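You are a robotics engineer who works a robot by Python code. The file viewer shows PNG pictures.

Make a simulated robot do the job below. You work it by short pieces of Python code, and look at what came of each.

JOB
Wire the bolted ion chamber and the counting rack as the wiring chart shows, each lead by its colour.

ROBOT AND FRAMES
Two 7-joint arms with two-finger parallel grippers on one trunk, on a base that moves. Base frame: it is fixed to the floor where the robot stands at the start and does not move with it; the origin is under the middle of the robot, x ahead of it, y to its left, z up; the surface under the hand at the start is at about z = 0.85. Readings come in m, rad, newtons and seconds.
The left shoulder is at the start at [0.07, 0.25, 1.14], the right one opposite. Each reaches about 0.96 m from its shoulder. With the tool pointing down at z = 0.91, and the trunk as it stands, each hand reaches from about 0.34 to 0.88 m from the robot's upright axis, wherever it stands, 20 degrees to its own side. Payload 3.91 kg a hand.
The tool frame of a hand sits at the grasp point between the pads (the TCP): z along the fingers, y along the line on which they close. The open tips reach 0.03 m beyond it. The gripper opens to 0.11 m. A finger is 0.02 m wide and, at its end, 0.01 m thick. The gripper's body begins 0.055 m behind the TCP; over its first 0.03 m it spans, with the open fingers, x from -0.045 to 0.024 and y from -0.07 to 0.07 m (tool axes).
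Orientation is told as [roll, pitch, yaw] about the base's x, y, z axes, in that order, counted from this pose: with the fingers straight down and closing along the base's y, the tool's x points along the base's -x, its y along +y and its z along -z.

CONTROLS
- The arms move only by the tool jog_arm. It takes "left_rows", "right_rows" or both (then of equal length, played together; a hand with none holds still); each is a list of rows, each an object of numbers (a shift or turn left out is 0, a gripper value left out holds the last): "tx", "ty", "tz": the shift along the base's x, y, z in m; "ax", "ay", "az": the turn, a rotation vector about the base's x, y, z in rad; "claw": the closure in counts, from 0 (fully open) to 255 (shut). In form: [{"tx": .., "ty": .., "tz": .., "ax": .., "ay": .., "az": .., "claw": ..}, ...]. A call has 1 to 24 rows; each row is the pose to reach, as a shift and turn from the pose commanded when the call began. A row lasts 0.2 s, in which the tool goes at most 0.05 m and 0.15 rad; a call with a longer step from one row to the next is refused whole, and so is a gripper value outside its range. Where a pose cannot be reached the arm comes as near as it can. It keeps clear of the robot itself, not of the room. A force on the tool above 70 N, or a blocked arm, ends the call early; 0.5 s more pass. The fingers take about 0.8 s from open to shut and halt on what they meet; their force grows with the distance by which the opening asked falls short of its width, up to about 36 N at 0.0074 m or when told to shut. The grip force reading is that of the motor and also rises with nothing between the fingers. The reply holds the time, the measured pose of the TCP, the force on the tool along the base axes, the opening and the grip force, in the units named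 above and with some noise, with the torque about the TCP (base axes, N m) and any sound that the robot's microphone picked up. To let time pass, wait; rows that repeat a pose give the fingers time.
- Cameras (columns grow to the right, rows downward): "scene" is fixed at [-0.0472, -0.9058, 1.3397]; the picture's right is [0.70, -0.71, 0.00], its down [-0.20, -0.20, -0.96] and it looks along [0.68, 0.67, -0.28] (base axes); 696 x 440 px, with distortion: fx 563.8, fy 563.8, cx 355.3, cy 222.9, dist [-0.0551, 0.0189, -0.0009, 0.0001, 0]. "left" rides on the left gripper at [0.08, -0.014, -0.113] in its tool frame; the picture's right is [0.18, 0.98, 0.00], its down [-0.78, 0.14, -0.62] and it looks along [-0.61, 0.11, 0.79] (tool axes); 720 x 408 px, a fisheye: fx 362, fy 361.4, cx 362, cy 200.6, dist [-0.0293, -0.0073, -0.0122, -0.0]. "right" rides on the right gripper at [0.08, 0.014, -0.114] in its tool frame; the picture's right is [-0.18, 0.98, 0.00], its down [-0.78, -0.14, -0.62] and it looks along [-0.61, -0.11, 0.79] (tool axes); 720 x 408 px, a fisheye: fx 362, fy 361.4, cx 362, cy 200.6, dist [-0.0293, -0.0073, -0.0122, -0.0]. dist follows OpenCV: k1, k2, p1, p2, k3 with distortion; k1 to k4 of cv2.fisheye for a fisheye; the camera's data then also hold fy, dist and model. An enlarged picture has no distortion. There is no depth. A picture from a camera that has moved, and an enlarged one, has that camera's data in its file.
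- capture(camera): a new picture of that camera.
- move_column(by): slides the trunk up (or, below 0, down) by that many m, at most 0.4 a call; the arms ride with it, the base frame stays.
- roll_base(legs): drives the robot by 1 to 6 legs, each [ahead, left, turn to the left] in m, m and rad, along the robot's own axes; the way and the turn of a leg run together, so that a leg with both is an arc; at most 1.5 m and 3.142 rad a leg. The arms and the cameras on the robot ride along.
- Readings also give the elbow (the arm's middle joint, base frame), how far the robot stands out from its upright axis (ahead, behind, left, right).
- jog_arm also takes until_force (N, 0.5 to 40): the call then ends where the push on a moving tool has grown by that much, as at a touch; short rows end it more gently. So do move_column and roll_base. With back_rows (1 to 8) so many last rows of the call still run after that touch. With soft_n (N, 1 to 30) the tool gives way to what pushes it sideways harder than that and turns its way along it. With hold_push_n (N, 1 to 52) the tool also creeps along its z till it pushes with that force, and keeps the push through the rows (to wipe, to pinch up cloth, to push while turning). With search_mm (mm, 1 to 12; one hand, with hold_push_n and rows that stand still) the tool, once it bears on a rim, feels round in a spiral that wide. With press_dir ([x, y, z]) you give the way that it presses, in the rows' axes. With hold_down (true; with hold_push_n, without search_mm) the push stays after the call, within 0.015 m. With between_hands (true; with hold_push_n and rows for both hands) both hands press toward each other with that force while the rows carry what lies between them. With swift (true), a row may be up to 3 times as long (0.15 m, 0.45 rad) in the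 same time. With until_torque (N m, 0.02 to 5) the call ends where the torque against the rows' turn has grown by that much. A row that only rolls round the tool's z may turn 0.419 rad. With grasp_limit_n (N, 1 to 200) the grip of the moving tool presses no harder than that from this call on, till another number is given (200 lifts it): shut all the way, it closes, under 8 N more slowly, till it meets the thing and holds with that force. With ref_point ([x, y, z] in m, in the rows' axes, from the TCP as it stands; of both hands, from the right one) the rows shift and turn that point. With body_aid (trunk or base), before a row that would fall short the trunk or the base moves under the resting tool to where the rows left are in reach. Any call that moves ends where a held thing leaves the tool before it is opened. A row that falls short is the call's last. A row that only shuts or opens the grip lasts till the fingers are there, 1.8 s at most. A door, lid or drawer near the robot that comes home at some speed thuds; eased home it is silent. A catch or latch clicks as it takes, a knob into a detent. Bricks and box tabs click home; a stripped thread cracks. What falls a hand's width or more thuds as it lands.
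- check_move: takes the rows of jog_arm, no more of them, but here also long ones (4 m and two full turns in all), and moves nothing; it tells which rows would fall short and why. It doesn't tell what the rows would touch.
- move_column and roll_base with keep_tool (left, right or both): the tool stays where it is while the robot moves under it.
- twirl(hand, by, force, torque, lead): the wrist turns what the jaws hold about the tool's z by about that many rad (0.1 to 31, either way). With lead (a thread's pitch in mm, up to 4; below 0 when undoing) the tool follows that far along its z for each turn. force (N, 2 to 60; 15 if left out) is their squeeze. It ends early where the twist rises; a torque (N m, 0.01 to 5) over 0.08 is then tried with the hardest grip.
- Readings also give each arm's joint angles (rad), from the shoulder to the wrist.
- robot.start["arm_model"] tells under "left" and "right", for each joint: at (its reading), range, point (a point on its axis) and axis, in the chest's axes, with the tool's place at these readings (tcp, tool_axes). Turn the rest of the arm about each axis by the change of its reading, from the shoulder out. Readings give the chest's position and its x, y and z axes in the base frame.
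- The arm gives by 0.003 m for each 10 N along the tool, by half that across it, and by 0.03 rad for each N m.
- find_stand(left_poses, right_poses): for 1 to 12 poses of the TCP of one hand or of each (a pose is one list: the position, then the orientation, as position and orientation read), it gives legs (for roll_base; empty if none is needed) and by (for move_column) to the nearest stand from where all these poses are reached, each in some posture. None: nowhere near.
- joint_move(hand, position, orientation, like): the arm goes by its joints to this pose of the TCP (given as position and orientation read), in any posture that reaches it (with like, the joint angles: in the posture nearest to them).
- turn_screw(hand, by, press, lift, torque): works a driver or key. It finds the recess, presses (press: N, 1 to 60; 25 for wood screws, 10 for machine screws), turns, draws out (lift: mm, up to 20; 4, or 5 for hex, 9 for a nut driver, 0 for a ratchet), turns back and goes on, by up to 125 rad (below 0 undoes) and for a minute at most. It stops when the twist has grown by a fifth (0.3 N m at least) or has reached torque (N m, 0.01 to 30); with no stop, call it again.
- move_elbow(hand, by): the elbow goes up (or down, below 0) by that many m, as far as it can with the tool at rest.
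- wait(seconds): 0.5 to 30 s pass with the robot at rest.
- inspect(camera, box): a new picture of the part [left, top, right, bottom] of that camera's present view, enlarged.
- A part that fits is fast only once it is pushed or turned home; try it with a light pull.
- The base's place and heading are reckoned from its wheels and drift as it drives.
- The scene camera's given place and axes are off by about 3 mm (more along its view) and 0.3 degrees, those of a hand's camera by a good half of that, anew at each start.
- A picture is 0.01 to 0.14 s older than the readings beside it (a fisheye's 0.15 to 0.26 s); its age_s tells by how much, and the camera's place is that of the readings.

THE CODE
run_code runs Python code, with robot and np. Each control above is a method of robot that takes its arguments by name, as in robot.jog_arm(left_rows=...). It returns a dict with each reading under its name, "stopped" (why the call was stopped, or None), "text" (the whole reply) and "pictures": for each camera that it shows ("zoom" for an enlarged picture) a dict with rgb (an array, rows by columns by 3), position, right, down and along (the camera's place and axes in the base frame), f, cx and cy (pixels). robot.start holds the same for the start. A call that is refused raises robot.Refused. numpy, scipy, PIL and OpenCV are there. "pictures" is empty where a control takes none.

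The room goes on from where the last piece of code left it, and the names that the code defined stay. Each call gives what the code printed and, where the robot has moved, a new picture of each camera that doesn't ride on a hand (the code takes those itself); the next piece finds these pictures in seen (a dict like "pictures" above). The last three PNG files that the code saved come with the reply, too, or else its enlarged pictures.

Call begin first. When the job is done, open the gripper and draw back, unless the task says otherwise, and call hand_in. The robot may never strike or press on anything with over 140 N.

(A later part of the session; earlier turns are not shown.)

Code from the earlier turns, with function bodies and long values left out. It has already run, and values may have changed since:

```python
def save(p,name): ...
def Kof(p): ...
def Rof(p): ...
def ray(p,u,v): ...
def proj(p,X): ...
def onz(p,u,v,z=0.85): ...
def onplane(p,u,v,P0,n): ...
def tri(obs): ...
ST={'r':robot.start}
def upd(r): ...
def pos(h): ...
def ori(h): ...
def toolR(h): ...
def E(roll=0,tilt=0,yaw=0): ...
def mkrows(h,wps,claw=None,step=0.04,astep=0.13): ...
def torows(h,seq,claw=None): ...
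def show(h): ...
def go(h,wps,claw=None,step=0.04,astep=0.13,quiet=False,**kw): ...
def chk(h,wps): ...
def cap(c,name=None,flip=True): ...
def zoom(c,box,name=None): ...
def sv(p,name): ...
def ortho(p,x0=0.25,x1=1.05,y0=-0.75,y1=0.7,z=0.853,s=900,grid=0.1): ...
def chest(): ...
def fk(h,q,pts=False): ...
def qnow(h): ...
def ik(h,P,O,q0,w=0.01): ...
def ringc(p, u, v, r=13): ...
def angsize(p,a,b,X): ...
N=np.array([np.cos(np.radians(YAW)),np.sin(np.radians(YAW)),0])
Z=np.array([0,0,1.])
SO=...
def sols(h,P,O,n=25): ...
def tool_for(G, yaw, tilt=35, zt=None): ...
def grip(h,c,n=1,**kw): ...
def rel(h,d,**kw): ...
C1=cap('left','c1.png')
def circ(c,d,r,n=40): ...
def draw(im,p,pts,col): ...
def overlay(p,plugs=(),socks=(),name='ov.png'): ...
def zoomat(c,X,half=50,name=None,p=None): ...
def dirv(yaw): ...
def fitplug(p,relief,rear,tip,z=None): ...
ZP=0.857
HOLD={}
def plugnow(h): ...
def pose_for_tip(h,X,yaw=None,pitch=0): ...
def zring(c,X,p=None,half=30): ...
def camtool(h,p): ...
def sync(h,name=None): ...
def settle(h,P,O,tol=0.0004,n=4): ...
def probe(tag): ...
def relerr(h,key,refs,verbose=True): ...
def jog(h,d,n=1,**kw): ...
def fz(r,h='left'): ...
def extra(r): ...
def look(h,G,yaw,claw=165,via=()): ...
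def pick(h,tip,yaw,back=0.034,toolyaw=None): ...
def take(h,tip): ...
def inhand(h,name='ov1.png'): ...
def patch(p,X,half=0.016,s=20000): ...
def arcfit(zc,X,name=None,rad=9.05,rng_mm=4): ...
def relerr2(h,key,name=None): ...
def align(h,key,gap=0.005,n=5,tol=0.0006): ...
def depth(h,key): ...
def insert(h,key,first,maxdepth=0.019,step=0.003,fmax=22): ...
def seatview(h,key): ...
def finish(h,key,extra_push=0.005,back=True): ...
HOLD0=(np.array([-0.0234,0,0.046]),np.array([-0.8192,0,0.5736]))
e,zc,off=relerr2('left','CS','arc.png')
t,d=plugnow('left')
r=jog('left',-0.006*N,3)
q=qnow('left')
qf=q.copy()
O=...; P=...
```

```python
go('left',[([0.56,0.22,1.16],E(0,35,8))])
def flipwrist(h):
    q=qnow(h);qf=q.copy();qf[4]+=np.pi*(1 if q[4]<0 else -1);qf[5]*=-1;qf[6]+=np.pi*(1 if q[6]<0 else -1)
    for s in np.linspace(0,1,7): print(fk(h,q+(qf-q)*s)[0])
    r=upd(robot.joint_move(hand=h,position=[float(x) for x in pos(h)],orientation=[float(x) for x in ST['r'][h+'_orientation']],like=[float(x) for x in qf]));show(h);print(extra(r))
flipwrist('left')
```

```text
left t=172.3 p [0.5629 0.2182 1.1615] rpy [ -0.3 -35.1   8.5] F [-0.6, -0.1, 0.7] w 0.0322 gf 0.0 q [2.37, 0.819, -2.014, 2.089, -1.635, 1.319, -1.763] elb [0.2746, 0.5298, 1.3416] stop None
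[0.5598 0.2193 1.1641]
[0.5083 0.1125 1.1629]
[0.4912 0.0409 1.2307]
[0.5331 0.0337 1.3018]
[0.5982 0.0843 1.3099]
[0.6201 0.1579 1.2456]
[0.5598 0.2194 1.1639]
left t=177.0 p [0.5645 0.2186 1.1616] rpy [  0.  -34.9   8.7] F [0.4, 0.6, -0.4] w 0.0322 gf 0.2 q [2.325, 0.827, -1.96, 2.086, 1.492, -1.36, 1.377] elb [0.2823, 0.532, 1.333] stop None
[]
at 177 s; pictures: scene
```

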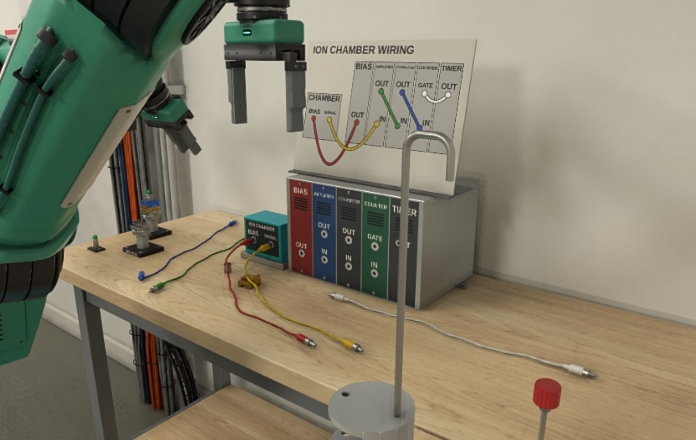

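```python
sc=cap('scene');a=onz(sc,298,335,ZP);b=onz(sc,316,346,ZP);print(a,b)
G=a+(b-a)*0.35;yw=np.degrees(np.arctan2(*(b-a)[1::-1]));print(G,yw)
P,O=tool_for(G,yw);chk('left',[([0.56,0.0,1.08],E(0,35,-30)),([0.54,-0.15,1.02],O),(P,O)])
zb=look('left',G,yw,via=[([0.56,0.0,1.08],E(0,35,-30)),([0.54,-0.15,1.02],O)])
```

```text
[ 0.5348 -0.1904  0.857 ] [ 0.5307 -0.2438  0.857 ]
[ 0.5334 -0.2091  0.857 ] -94.44500946983719
every row is in reach
left t=181.0 p [ 0.5362 -0.1799  0.9422] rpy [ -0.2 -35.1 -94.7] F [-0.6, -0.3, 0.4] w 0.0394 gf 0.2 q [1.616, 0.152, -1.733, 1.585, 1.794, -0.82, -0.312] elb [0.4665, 0.2904, 1.1592] stop None
at 181 s; pictures: scene, full.png, z.png
```

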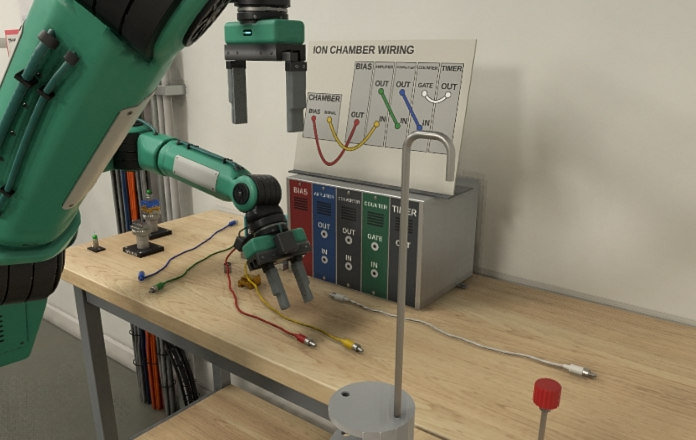

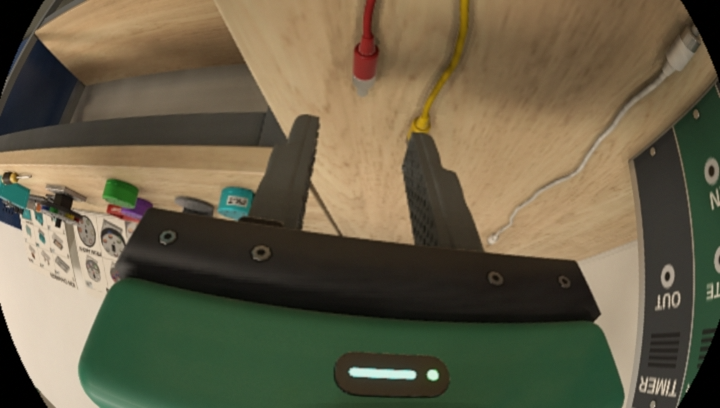

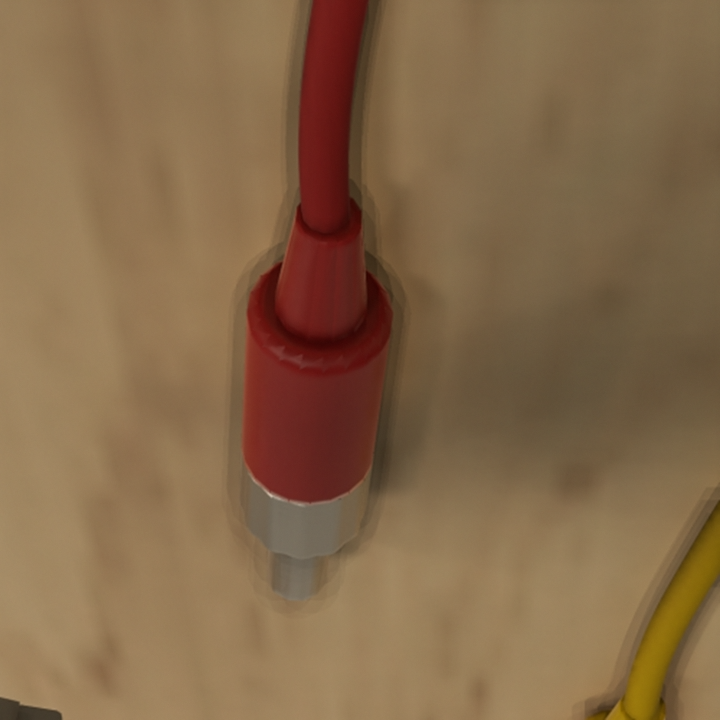

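```python
tip,yaw=fitplug(zb,(329,219),(319,315),(296,585))
pick('left',tip,yaw,back=0.034)
take('left',tip)
rel('left',[0.0,0.02,0.06],step=0.015)
zc=inhand('left')
```

```text
lens 0.04416767864590395 0.012011979201536559 yaw -89.29060640153294 tip [ 0.5297 -0.2407  0.857 ]
left t=184.1 p [ 0.5308 -0.1945  0.8825] rpy [  0.4 -34.9 -89.3] F [0.9, 0.3, -0.1] w 0.0394 gf 0.1 q [1.574, 0.091, -1.852, 1.567, 1.637, -0.681, -0.119] elb [0.4688, 0.2657, 1.1418] stop None
err [1.5186 1.2142 1.0897] [1.1793 0.1385 1.6046]
left t=185.6 p [ 0.5309 -0.1941  0.8823] rpy [  0.2 -34.9 -89.3] F [0.5, -0.7, -0.3] w 0.0125 gf 36.5 q [1.574, 0.091, -1.85, 1.566, 1.641, -0.684, -0.12] elb [0.4688, 0.2657, 1.1418] stop None
hold (array([-0.0231,  0.    ,  0.0473]), array([-0.8206,  0.    ,  0.5716]))
left t=187.1 p [ 0.5302 -0.1746  0.9409] rpy [  0.3 -34.8 -89.3] F [0.4, 0.0, 0.1] w 0.0125 gf 36.4 q [1.653, 0.157, -1.787, 1.644, 1.7, -0.756, -0.119] elb [0.4677, 0.295, 1.1739] stop None
at 187 s; pictures: scene, ov0.png, ov1.png
```

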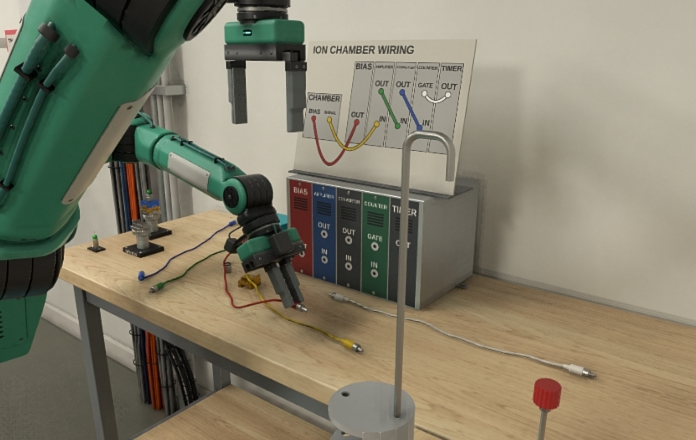

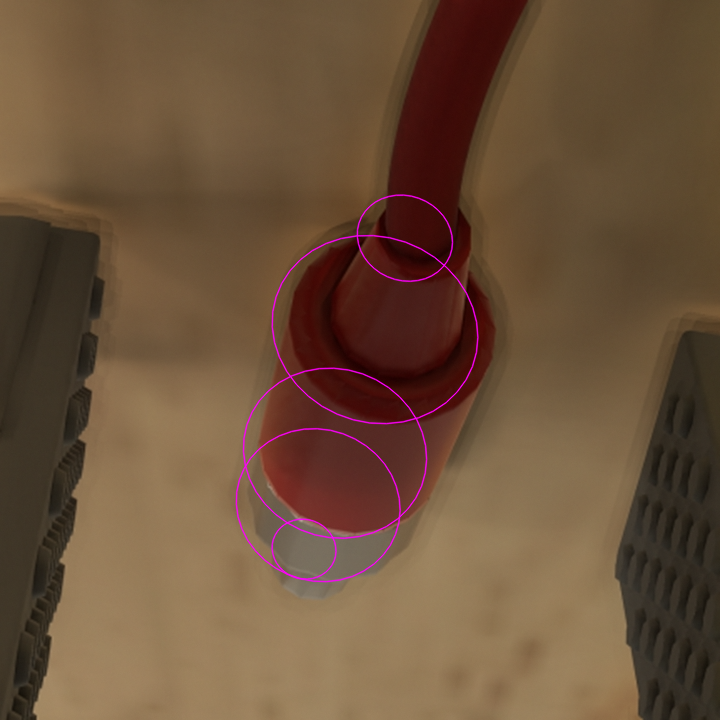

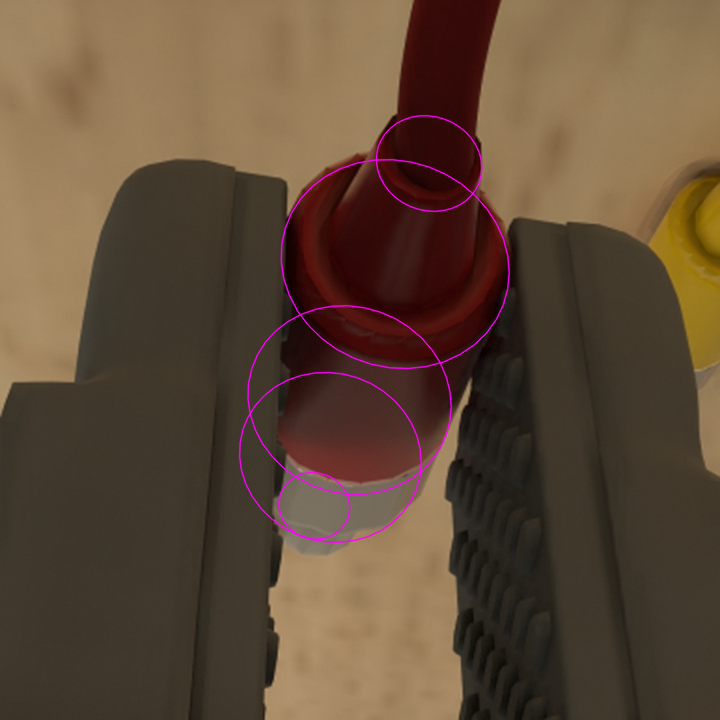

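```python
HOLD['left'][0][1]=0.0003
SO['BO']=np.array([0.7356,0.0357,0.905])
P,O=pose_for_tip('left',SO['BO']-0.014*N);print(P)
go('left',[([0.58,-0.10,0.97],E(0,35,-50)),([0.64,-0.02,0.97],E(0,35,0)),(P+[-0.01,0,0.02],O),(P,O)],step=0.015,astep=0.1)
z=zoom('scene',[150,180,460,400],'z.png')
e=align('left','BO',gap=0.010)
```

```text
[0.6762 0.0269 0.9306]
left t=191.9 p [0.6753 0.0267 0.928 ] rpy [ -0.2 -35.2   8.3] F [-0.6, 0.1, -0.3] w 0.0125 gf 36.3 q [1.778, 0.276, -1.993, 1.655, 1.087, -1.194, 1.7] elb [0.4529, 0.3433, 1.2185] stop None
off [ 0.25 -0.5 ] q 52.0 to socket N,T,Z mm [13.9  -0.07  0.35] dir [0.19 0.41]
off [-0.5  -0.65] q 61.9 to socket N,T,Z mm [9.94 2.11 0.59] dir [0.21 0.35]
off [-0.45  0.25] q 52.6 to socket N,T,Z mm [10.27  0.16 -0.45] dir [0.2  0.44]
at 195 s; pictures: scene, z.png, arc.png, ov0.png
```

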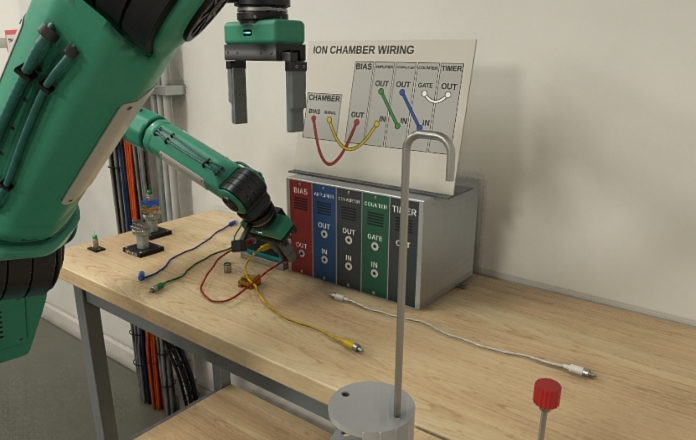

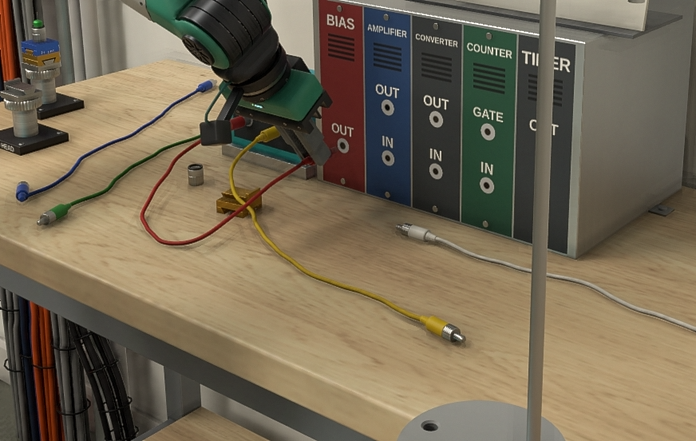

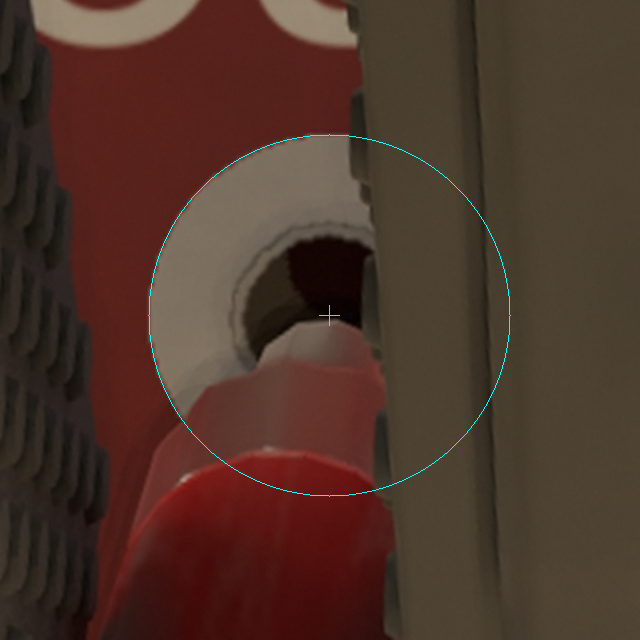

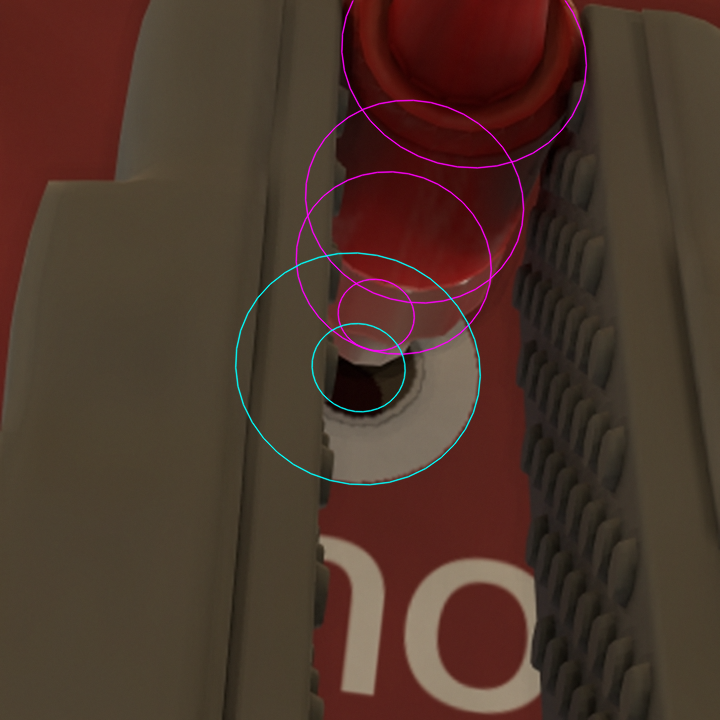

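```python
jog('left',0.0005*Z,1)
sn=insert('left','BO',0.011);print(sn)
seatview('left','BO')
```

```text
first [-1.8 -1.7 -2.2] [] depth 0.2
0 [-3.7 -2.2 -3.4] [] depth 2.1
1 [-3.7 -1.4 -1.2] [] depth 5.5
2 [-7.7 -0.2 -2.3] [] depth 6.5
3 [-11.7   0.3  -2.8] [] depth 6.6
4 [-11.2   0.9  -3.1] ['heard: snap'] depth 10.9
True
at 200 s; pictures: scene, arc.png, ov0.png, zs.png
```

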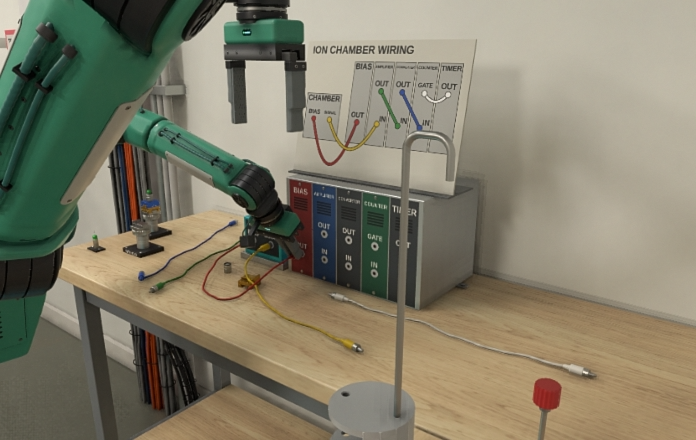

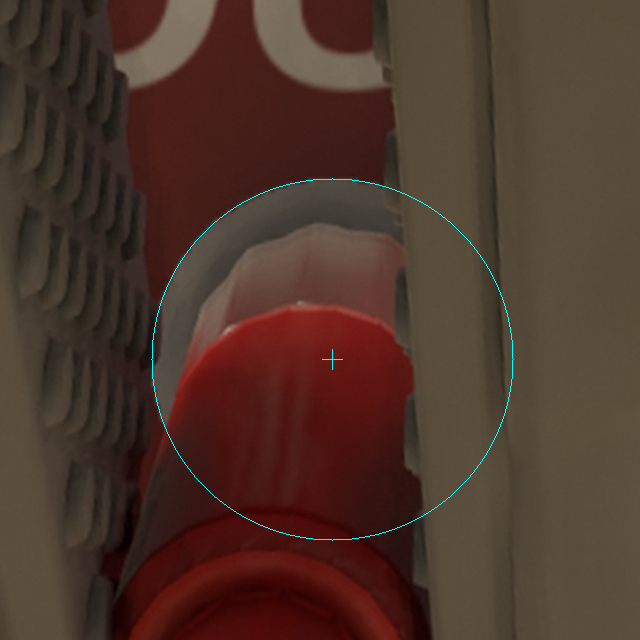

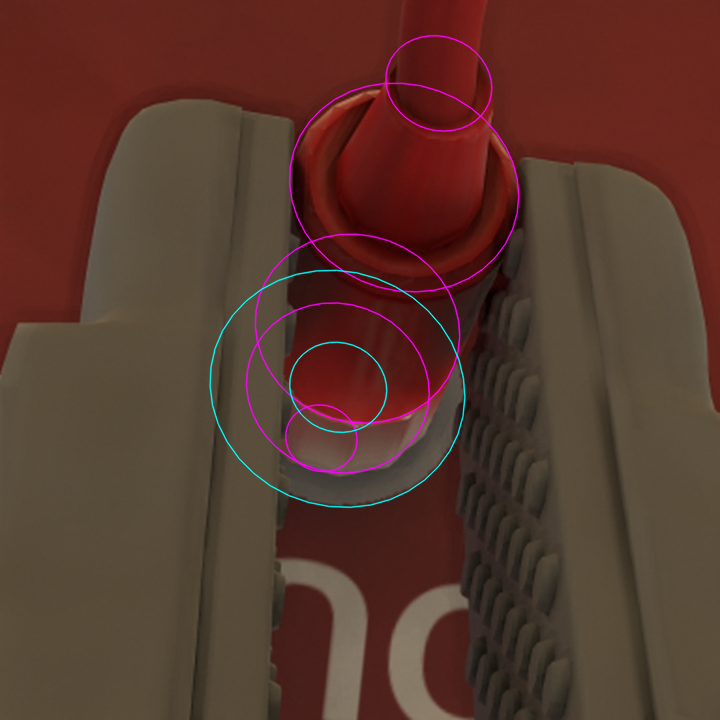

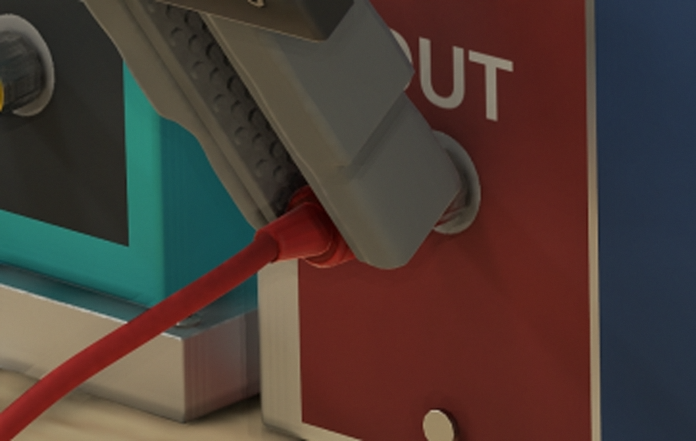

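```python
finish('left','BO',extra_push=0.002)
zb=look('left',[0.572,-0.282],-91,via=[([0.60,-0.05,1.03],E(0,35,-20)),([0.58,-0.2,1.0],E(0,35,-91))])
```

```text
home [-12.4   2.   -2.7] [] depth 10.9
pull 6 [ 2.9 -2.1 -3.6] depth 10.7
[-1.3 -2.4 -3.4] []
left t=208.8 p [0.7009 0.0312 0.9309] rpy [ -0.3 -34.8   8. ] F [0.5, 0.1, 0.0] w 0.0328 gf 0.1 q [1.766, 0.269, -1.988, 1.573, 1.11, -1.159, 1.623] elb [0.4545, 0.3371, 1.2149] stop None
left t=211.1 p [0.6518 0.0231 0.9956] rpy [ -0.2 -34.9   8.5] F [-0.7, 0.2, 0.9] w 0.0328 gf 0.0 q [1.878, 0.302, -1.929, 1.737, 1.187, -1.278, 1.682] elb [0.4399, 0.3536, 1.2542] stop None
left t=215.2 p [ 0.5728 -0.2487  0.9389] rpy [ -0.1 -35.  -91.1] F [-0.1, 0.0, -0.6] w 0.0387 gf 0.2 q [1.566, -0.037, -1.696, 1.304, 1.789, -0.86, -0.335] elb [0.4678, 0.2161, 1.1409] stop None
at 216 s; pictures: scene, zs.png, full.png, z.png
```

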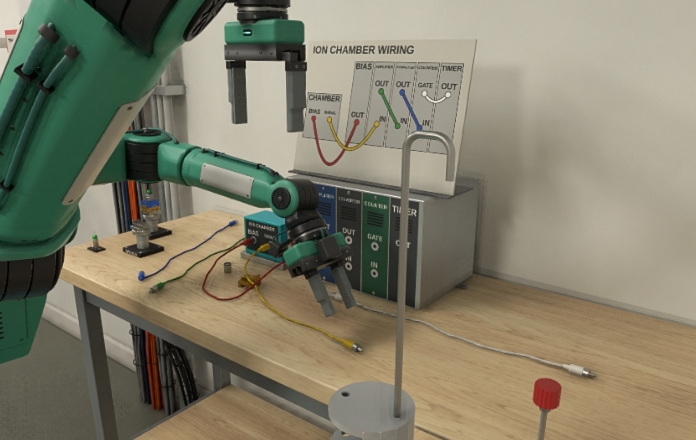

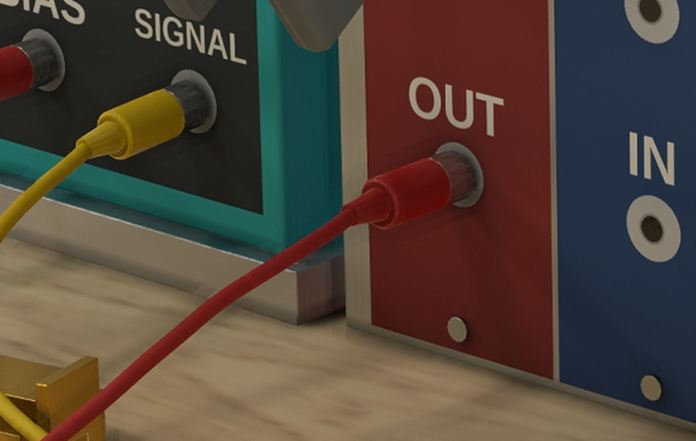

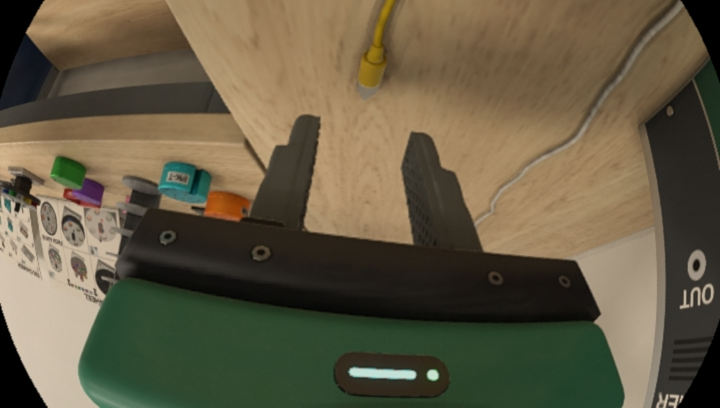

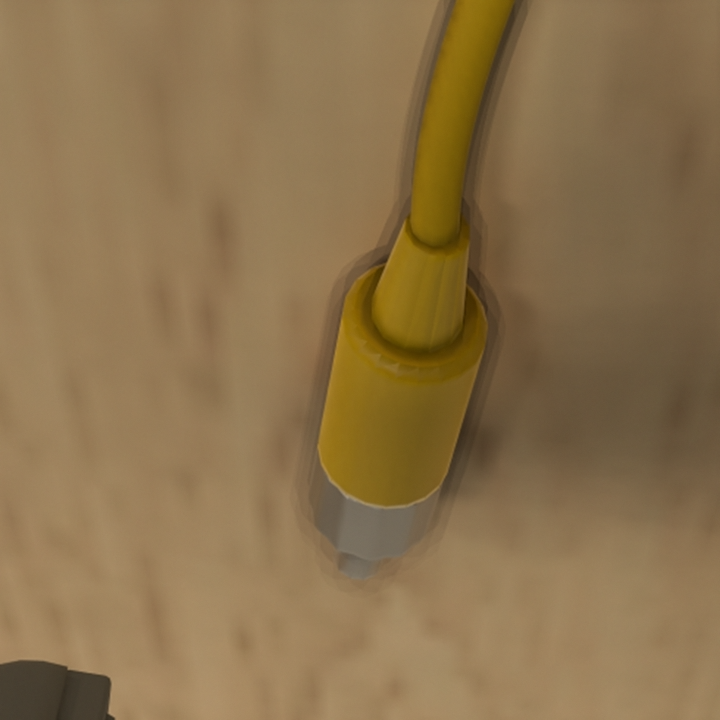

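```python
def pick(h,tip,yaw,back=0.034,toolyaw=None):
    G=tip-back*dirv(yaw);P,O=tool_for(G,yaw if toolyaw is None else toolyaw);P=P-0.0006*Z
    sync(h)
    go(h,[(P+[0,0,0.03],O),(P+[0,0,0.010],O)],step=0.02,quiet=True)
    upd(robot.wait(seconds=0.5));a=pos(h);sync(h);r=dict(ST['r']);r[h+'_position']=(a+pos(h))/2;ST['r']=r
    go(h,[(P,O)],step=0.003,until_force=4,quiet=True)
    upd(robot.wait(seconds=0.5));a=pos(h);p=sync(h);print('err',(a-P)*1000,(pos(h)-P)*1000)
    dz=((a+pos(h))/2-P)[2]
    if dz>0.0009:
        jog(h,-dz*Z,2,until_force=4);upd(robot.wait(seconds=0.5));a=pos(h);p=sync(h);print('err',(a-P)*1000,(pos(h)-P)*1000)
    zc=zoomat(h,G,55,p=p);overlay(zc,[(tip,dirv(yaw))],name='ov0.png')
tip,yaw=fitplug(zb,(438,232),(415,323),(358,564))
pick('left',tip,yaw,back=0.033)
take('left',tip)
rel('left',[0.0,0.025,0.06],step=0.015)
zc=inhand('left')
```

```text
lens 0.04019226001354757 0.011855371390449086 yaw -90.15553465572711 tip [ 0.5757 -0.3128  0.857 ]
err [-0.4584 -0.1394  0.1897] [-1.146  -0.0825  1.1549]
left t=220.0 p [ 0.575  -0.2683  0.8808] rpy [ -0.1 -35.1 -90.1] F [-0.3, -0.1, -0.2] w 0.0126 gf 35.8 q [1.473, -0.096, -1.73, 1.218, 1.724, -0.805, -0.34] elb [0.4639, 0.191, 1.1035] stop None
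hold (array([-0.0223,  0.    ,  0.0455]), array([-0.8168,  0.    ,  0.5769]))
left t=221.5 p [ 0.5763 -0.2431  0.943 ] rpy [ -0.1 -35.2 -90.1] F [-0.7, -0.3, 0.5] w 0.0126 gf 35.9 q [1.56, -0.021, -1.684, 1.319, 1.763, -0.862, -0.305] elb [0.47, 0.2233, 1.1418] stop None
at 221 s; pictures: scene, ov0.png, ov1.png
```

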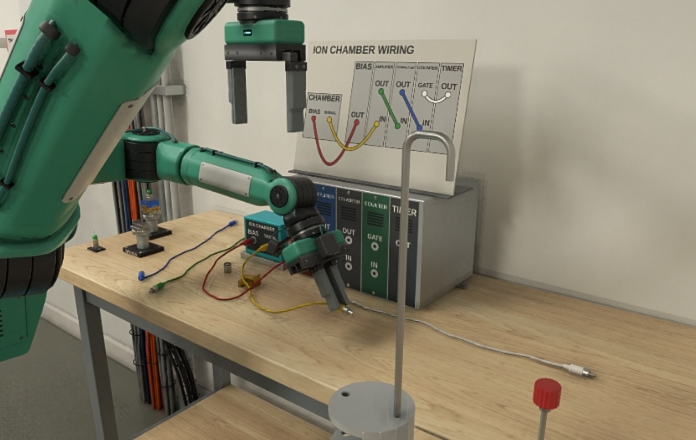

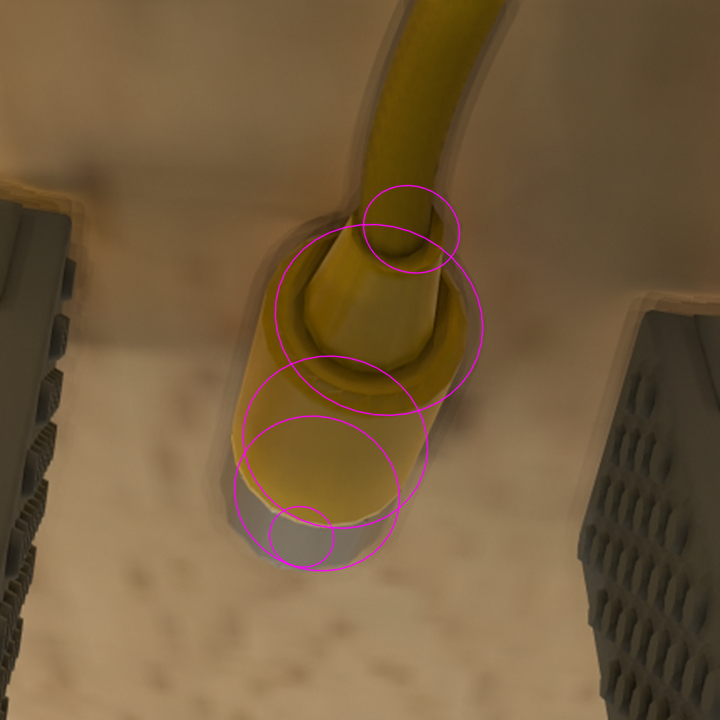

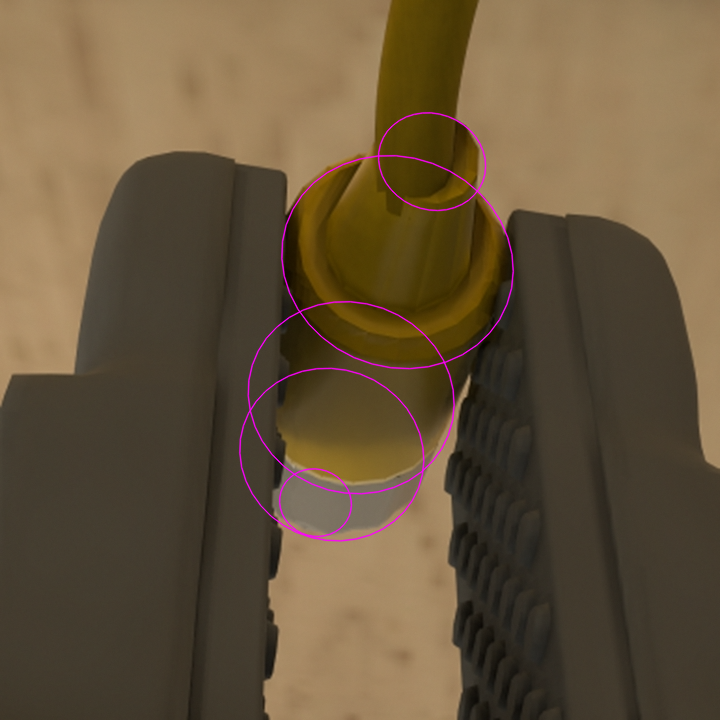

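```python
SO['AI']=np.array([0.7452,-0.032,0.905])
P,O=pose_for_tip('left',SO['AI']-0.012*N);print(P)
go('left',[([0.61,-0.17,0.97],E(0,35,-50)),([0.66,-0.08,0.97],E(0,35,0)),(P+[-0.01,0,0.02],O),(P,O)],step=0.015,astep=0.1)
z=zoom('scene',[150,180,460,400],'z.png')
e=align('left','AI',gap=0.006)
```

```text
[ 0.6893 -0.04    0.9293]
left t=226.2 p [ 0.6881 -0.0422  0.9281] rpy [  0.6 -35.    7.6] F [0.3, -0.4, 0.2] w 0.0126 gf 36.3 q [1.772, 0.098, -2.002, 1.485, 1.159, -1.187, 1.688] elb [0.4638, 0.2729, 1.2213] stop None
off [-0.25 -0.7 ] q 49.2 to socket N,T,Z mm [13.58  1.29 -0.39] dir [-0.17 -0.13]
off [ 0.45 -2.25] q 43.8 to socket N,T,Z mm [ 6.24 -0.77 -0.68] dir [-0.2  -0.25]
off [ 0.2  -1.35] q 49.0 to socket N,T,Z mm [6.39 0.38 1.09] dir [-0.18 -0.27]
off [ 0.15 -1.35] q 46.4 to socket N,T,Z mm [ 6.61 -0.21  1.18] dir [-0.18 -0.27]
off [-1.05 -0.1 ] q 45.7 to socket N,T,Z mm [ 5.79 -0.54  0.69] dir [-0.11 -0.19]
off [ 0.5 -0.2] q 46.6 to socket N,T,Z mm [ 5.75 -0.23 -0.35] dir [-0.15 -0.17]
at 233 s; pictures: scene, z.png, arc.png, ov0.png
```

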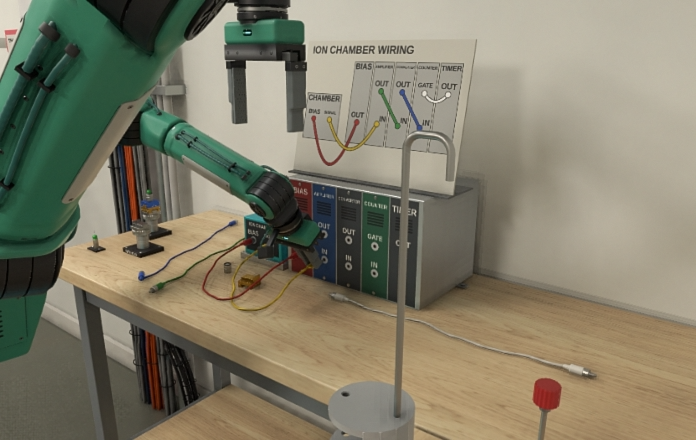

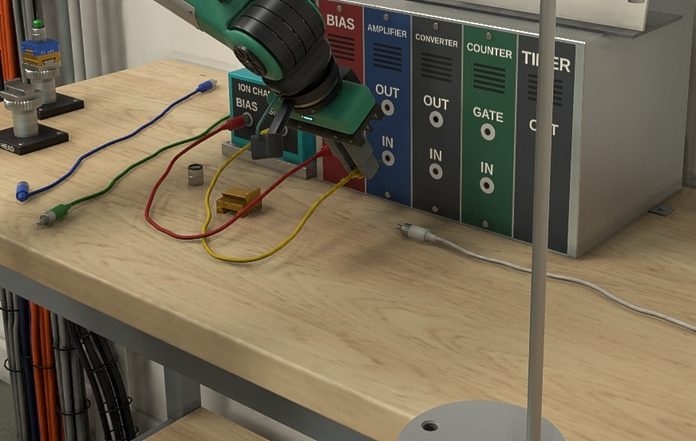

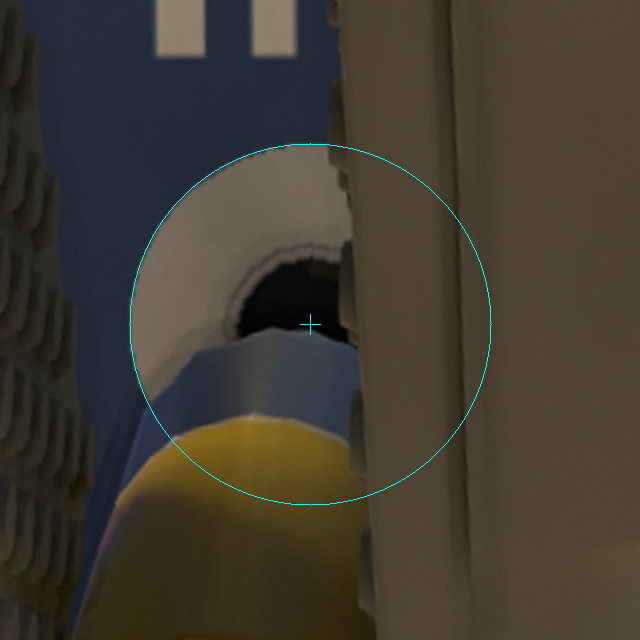

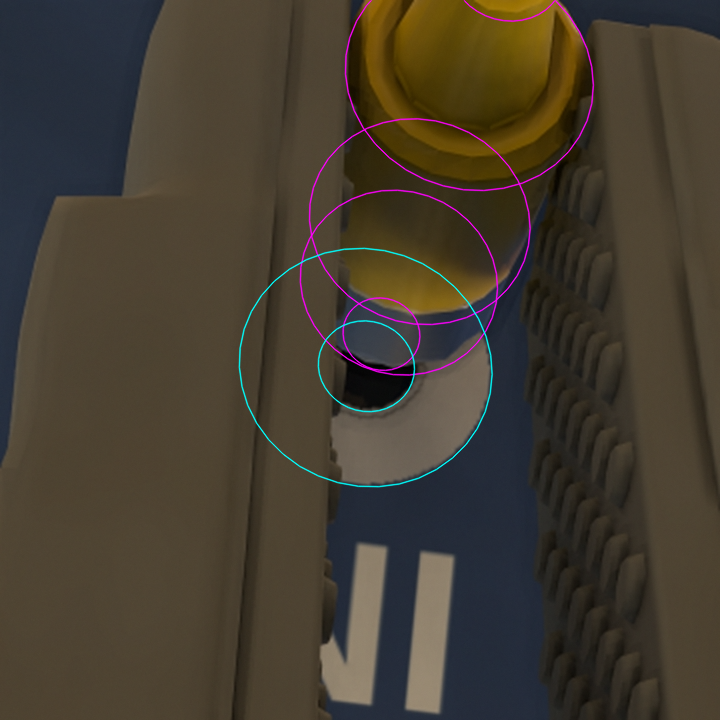

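```python
sn=insert('left','AI',0.010);print(sn)
seatview('left','AI')
```

```text
first [-4.4  0.3 -1.6] [] depth 2.1
0 [-6.4 -0.3  0. ] [] depth 2.3
1 [-11.    1.7   0.5] [] depth 4.3
2 [-9.7  1.3  1.8] ['heard: snap'] depth 8.5
True
at 236 s; pictures: scene, arc.png, ov0.png, zs.png
```

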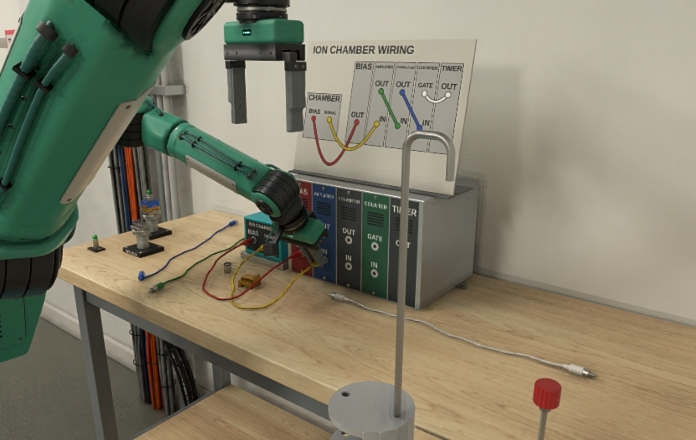

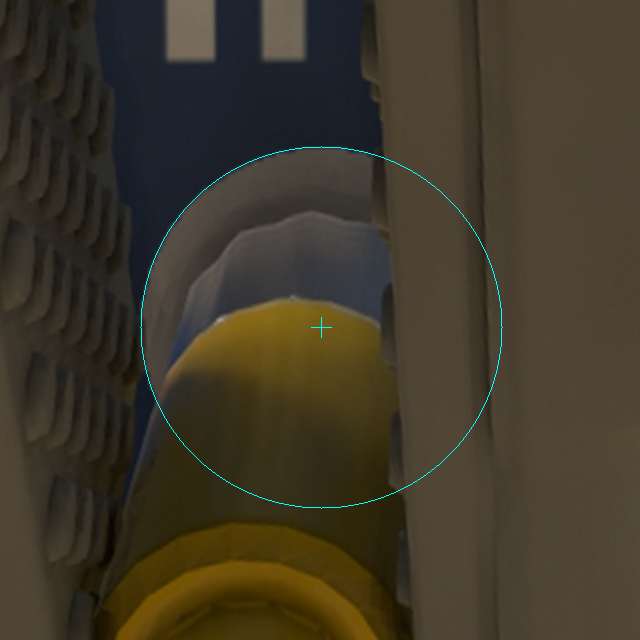

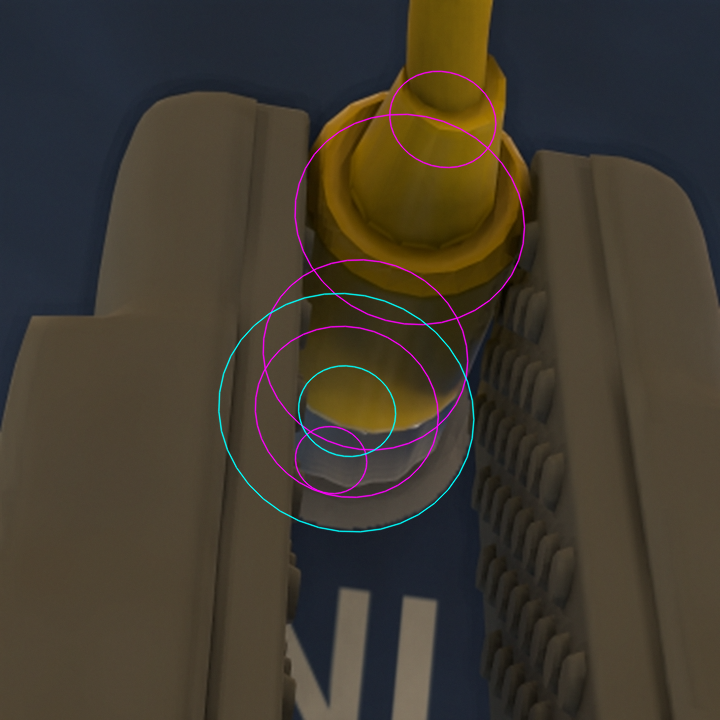

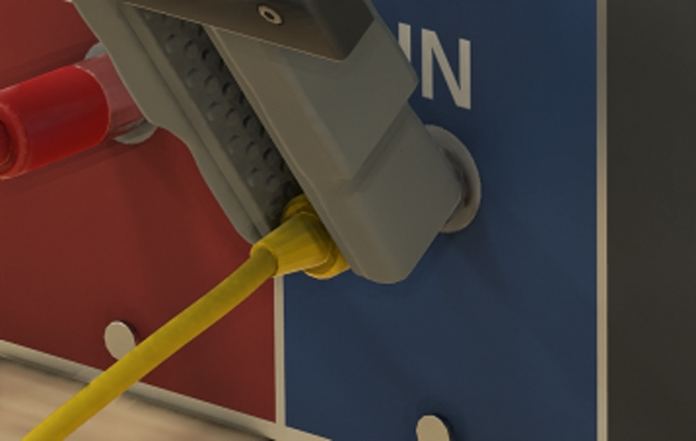

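```python
finish('left','AI',extra_push=0.004)
```

```text
home [-17.2   3.4   0.8] [] depth 8.7
pull 8 [ 1.9 -2.   0.1] depth 8.3
[-4.2 -1.2  0.3] []
left t=246.5 p [ 0.71   -0.036   0.9283] rpy [  0.6 -34.8   7.3] F [0.0, 0.3, -0.6] w 0.0326 gf 0.0 q [1.758, 0.096, -1.997, 1.414, 1.176, -1.162, 1.616] elb [0.4612, 0.2687, 1.2141] stop None
left t=248.8 p [ 0.6611 -0.0421  0.9948] rpy [  0.2 -34.9   7.6] F [-0.7, -0.2, 0.8] w 0.0326 gf 0.0 q [1.878, 0.136, -1.934, 1.588, 1.241, -1.269, 1.682] elb [0.4536, 0.2836, 1.2598] stop None
at 249 s; pictures: scene, full.png, zc.png, zs.png
```

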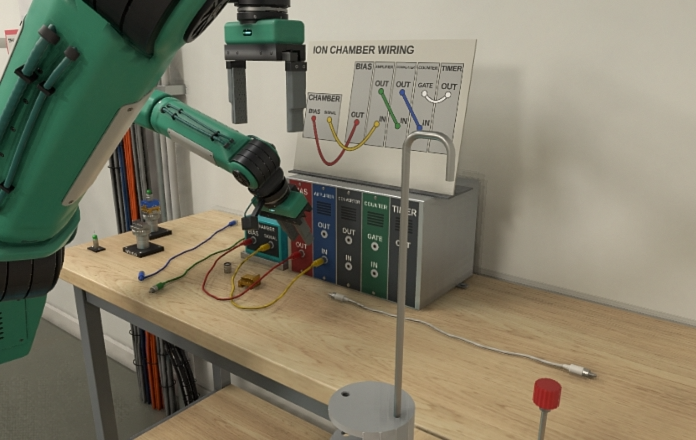

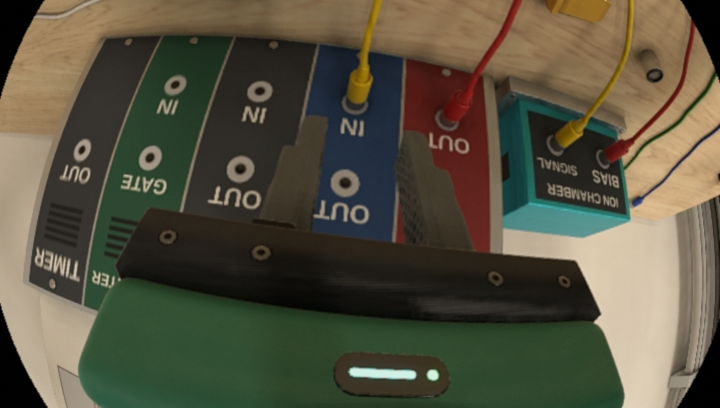

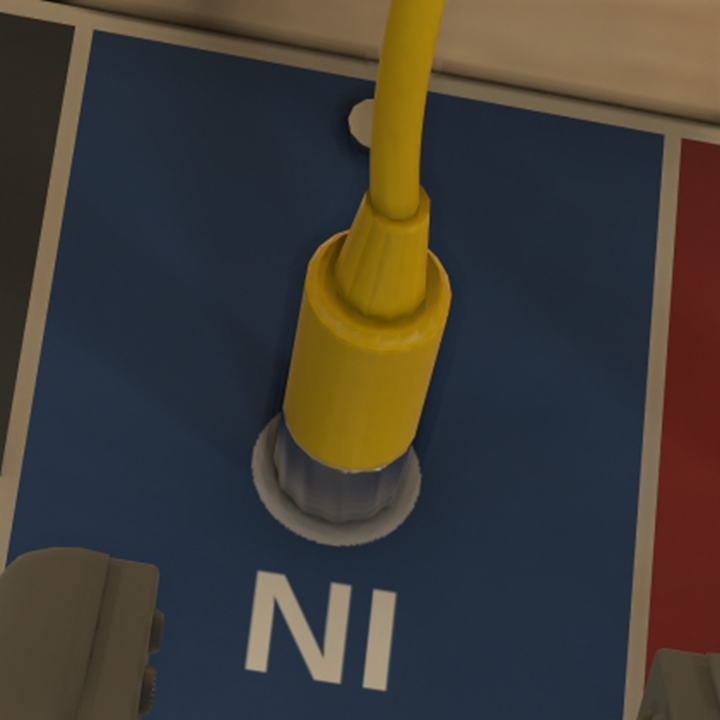

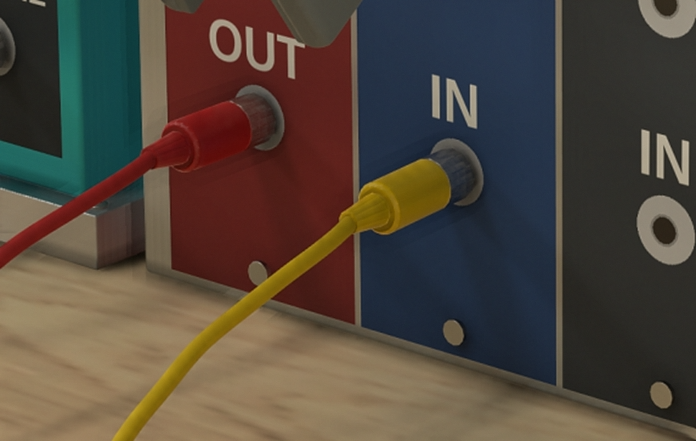

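```python
go('left',[([0.60,0.0,1.08],None)])
def reach(h,P,O,dz=0,q0=None):
    q0=qnow(h) if q0 is None else np.array(q0,float)
    q,e=ik(h,np.array(P,float)-dz*Z,O,q0);print(h,P,np.degrees(O.as_euler('xyz')).round(0),q.round(2),round(e,3),fk(h,q,True)[2][3]+dz*Z);return q
for yw in [8,-30,-60]:
    for y in [-0.25,-0.33]:
        reach('left',[0.54,y,1.40],E(0,35,yw),0.25)
reach('right',[0.33,-0.42,1.42],E(0,0,0))
reach('right',[0.30,-0.45,1.45],E(0,0,-30))
chk('right',[([0.33,-0.40,1.42],E(0,0,0))])
a=onz(C1,213,40,ZP);b=onz(C1,223,72,ZP);print(a,b,np.degrees(np.arctan2(*(b-a)[1::-1])))
```

```text
left t=249.8 p [ 0.602  -0.0025  1.0801] rpy [  0.2 -35.    7.7] F [0.6, -0.1, -0.2] w 0.0326 gf 0.0 q [2.025, 0.276, -1.845, 1.82, 1.342, -1.382, 1.705] elb [0.423, 0.3382, 1.3165] stop None
left [0.54, -0.25, 1.4] [  0. -35.   8.] [ 2.08 -0.33 -1.68  1.25  1.51 -1.55  1.69] 0.0 [0.3956 0.1029 1.579 ]
left [0.54, -0.33, 1.4] [  0. -35.   8.] [ 1.98 -0.35 -1.57  1.21  1.36 -1.48  1.68] 0.249 [0.408  0.0932 1.5448]
left [0.54, -0.25, 1.4] [ -0. -35. -30.] [ 2.01 -0.14 -1.62  1.45  1.47 -1.23  1.15] 0.0 [0.4254 0.1743 1.5663]
left [0.54, -0.33, 1.4] [ -0. -35. -30.] [ 1.98 -0.35 -1.58  1.17  1.45 -1.26  1.08] 0.001 [0.4081 0.0932 1.5445]
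left [0.54, -0.25, 1.4] [  0. -35. -60.] [ 1.88 -0.05 -1.51  1.46  1.57 -1.11  0.54] 0.0 [0.4491 0.2115 1.5206]
left [0.54, -0.33, 1.4] [  0. -35. -60.] [ 1.87 -0.26 -1.5   1.2   1.57 -1.12  0.48] 0.0 [0.4334 0.1289 1.5141]
right [0.33, -0.42, 1.42] [0. 0. 0.] [ 0.27  2.46  0.27  1.63 -0.59  1.96 -2.87] 0.0 [ 0.0029 -0.4994  1.4551]
right [0.3, -0.45, 1.45] [  0.   0. -30.] [ 0.38  2.52  0.13  1.59 -0.57  1.96 -2.49] 0.07 [-0.034  -0.4825  1.4582]
every row is in reach
[0.8828 0.3972 0.857 ] [0.9149 0.4127 0.857 ] 25.84459739920187
at 250 s; pictures: scene
```

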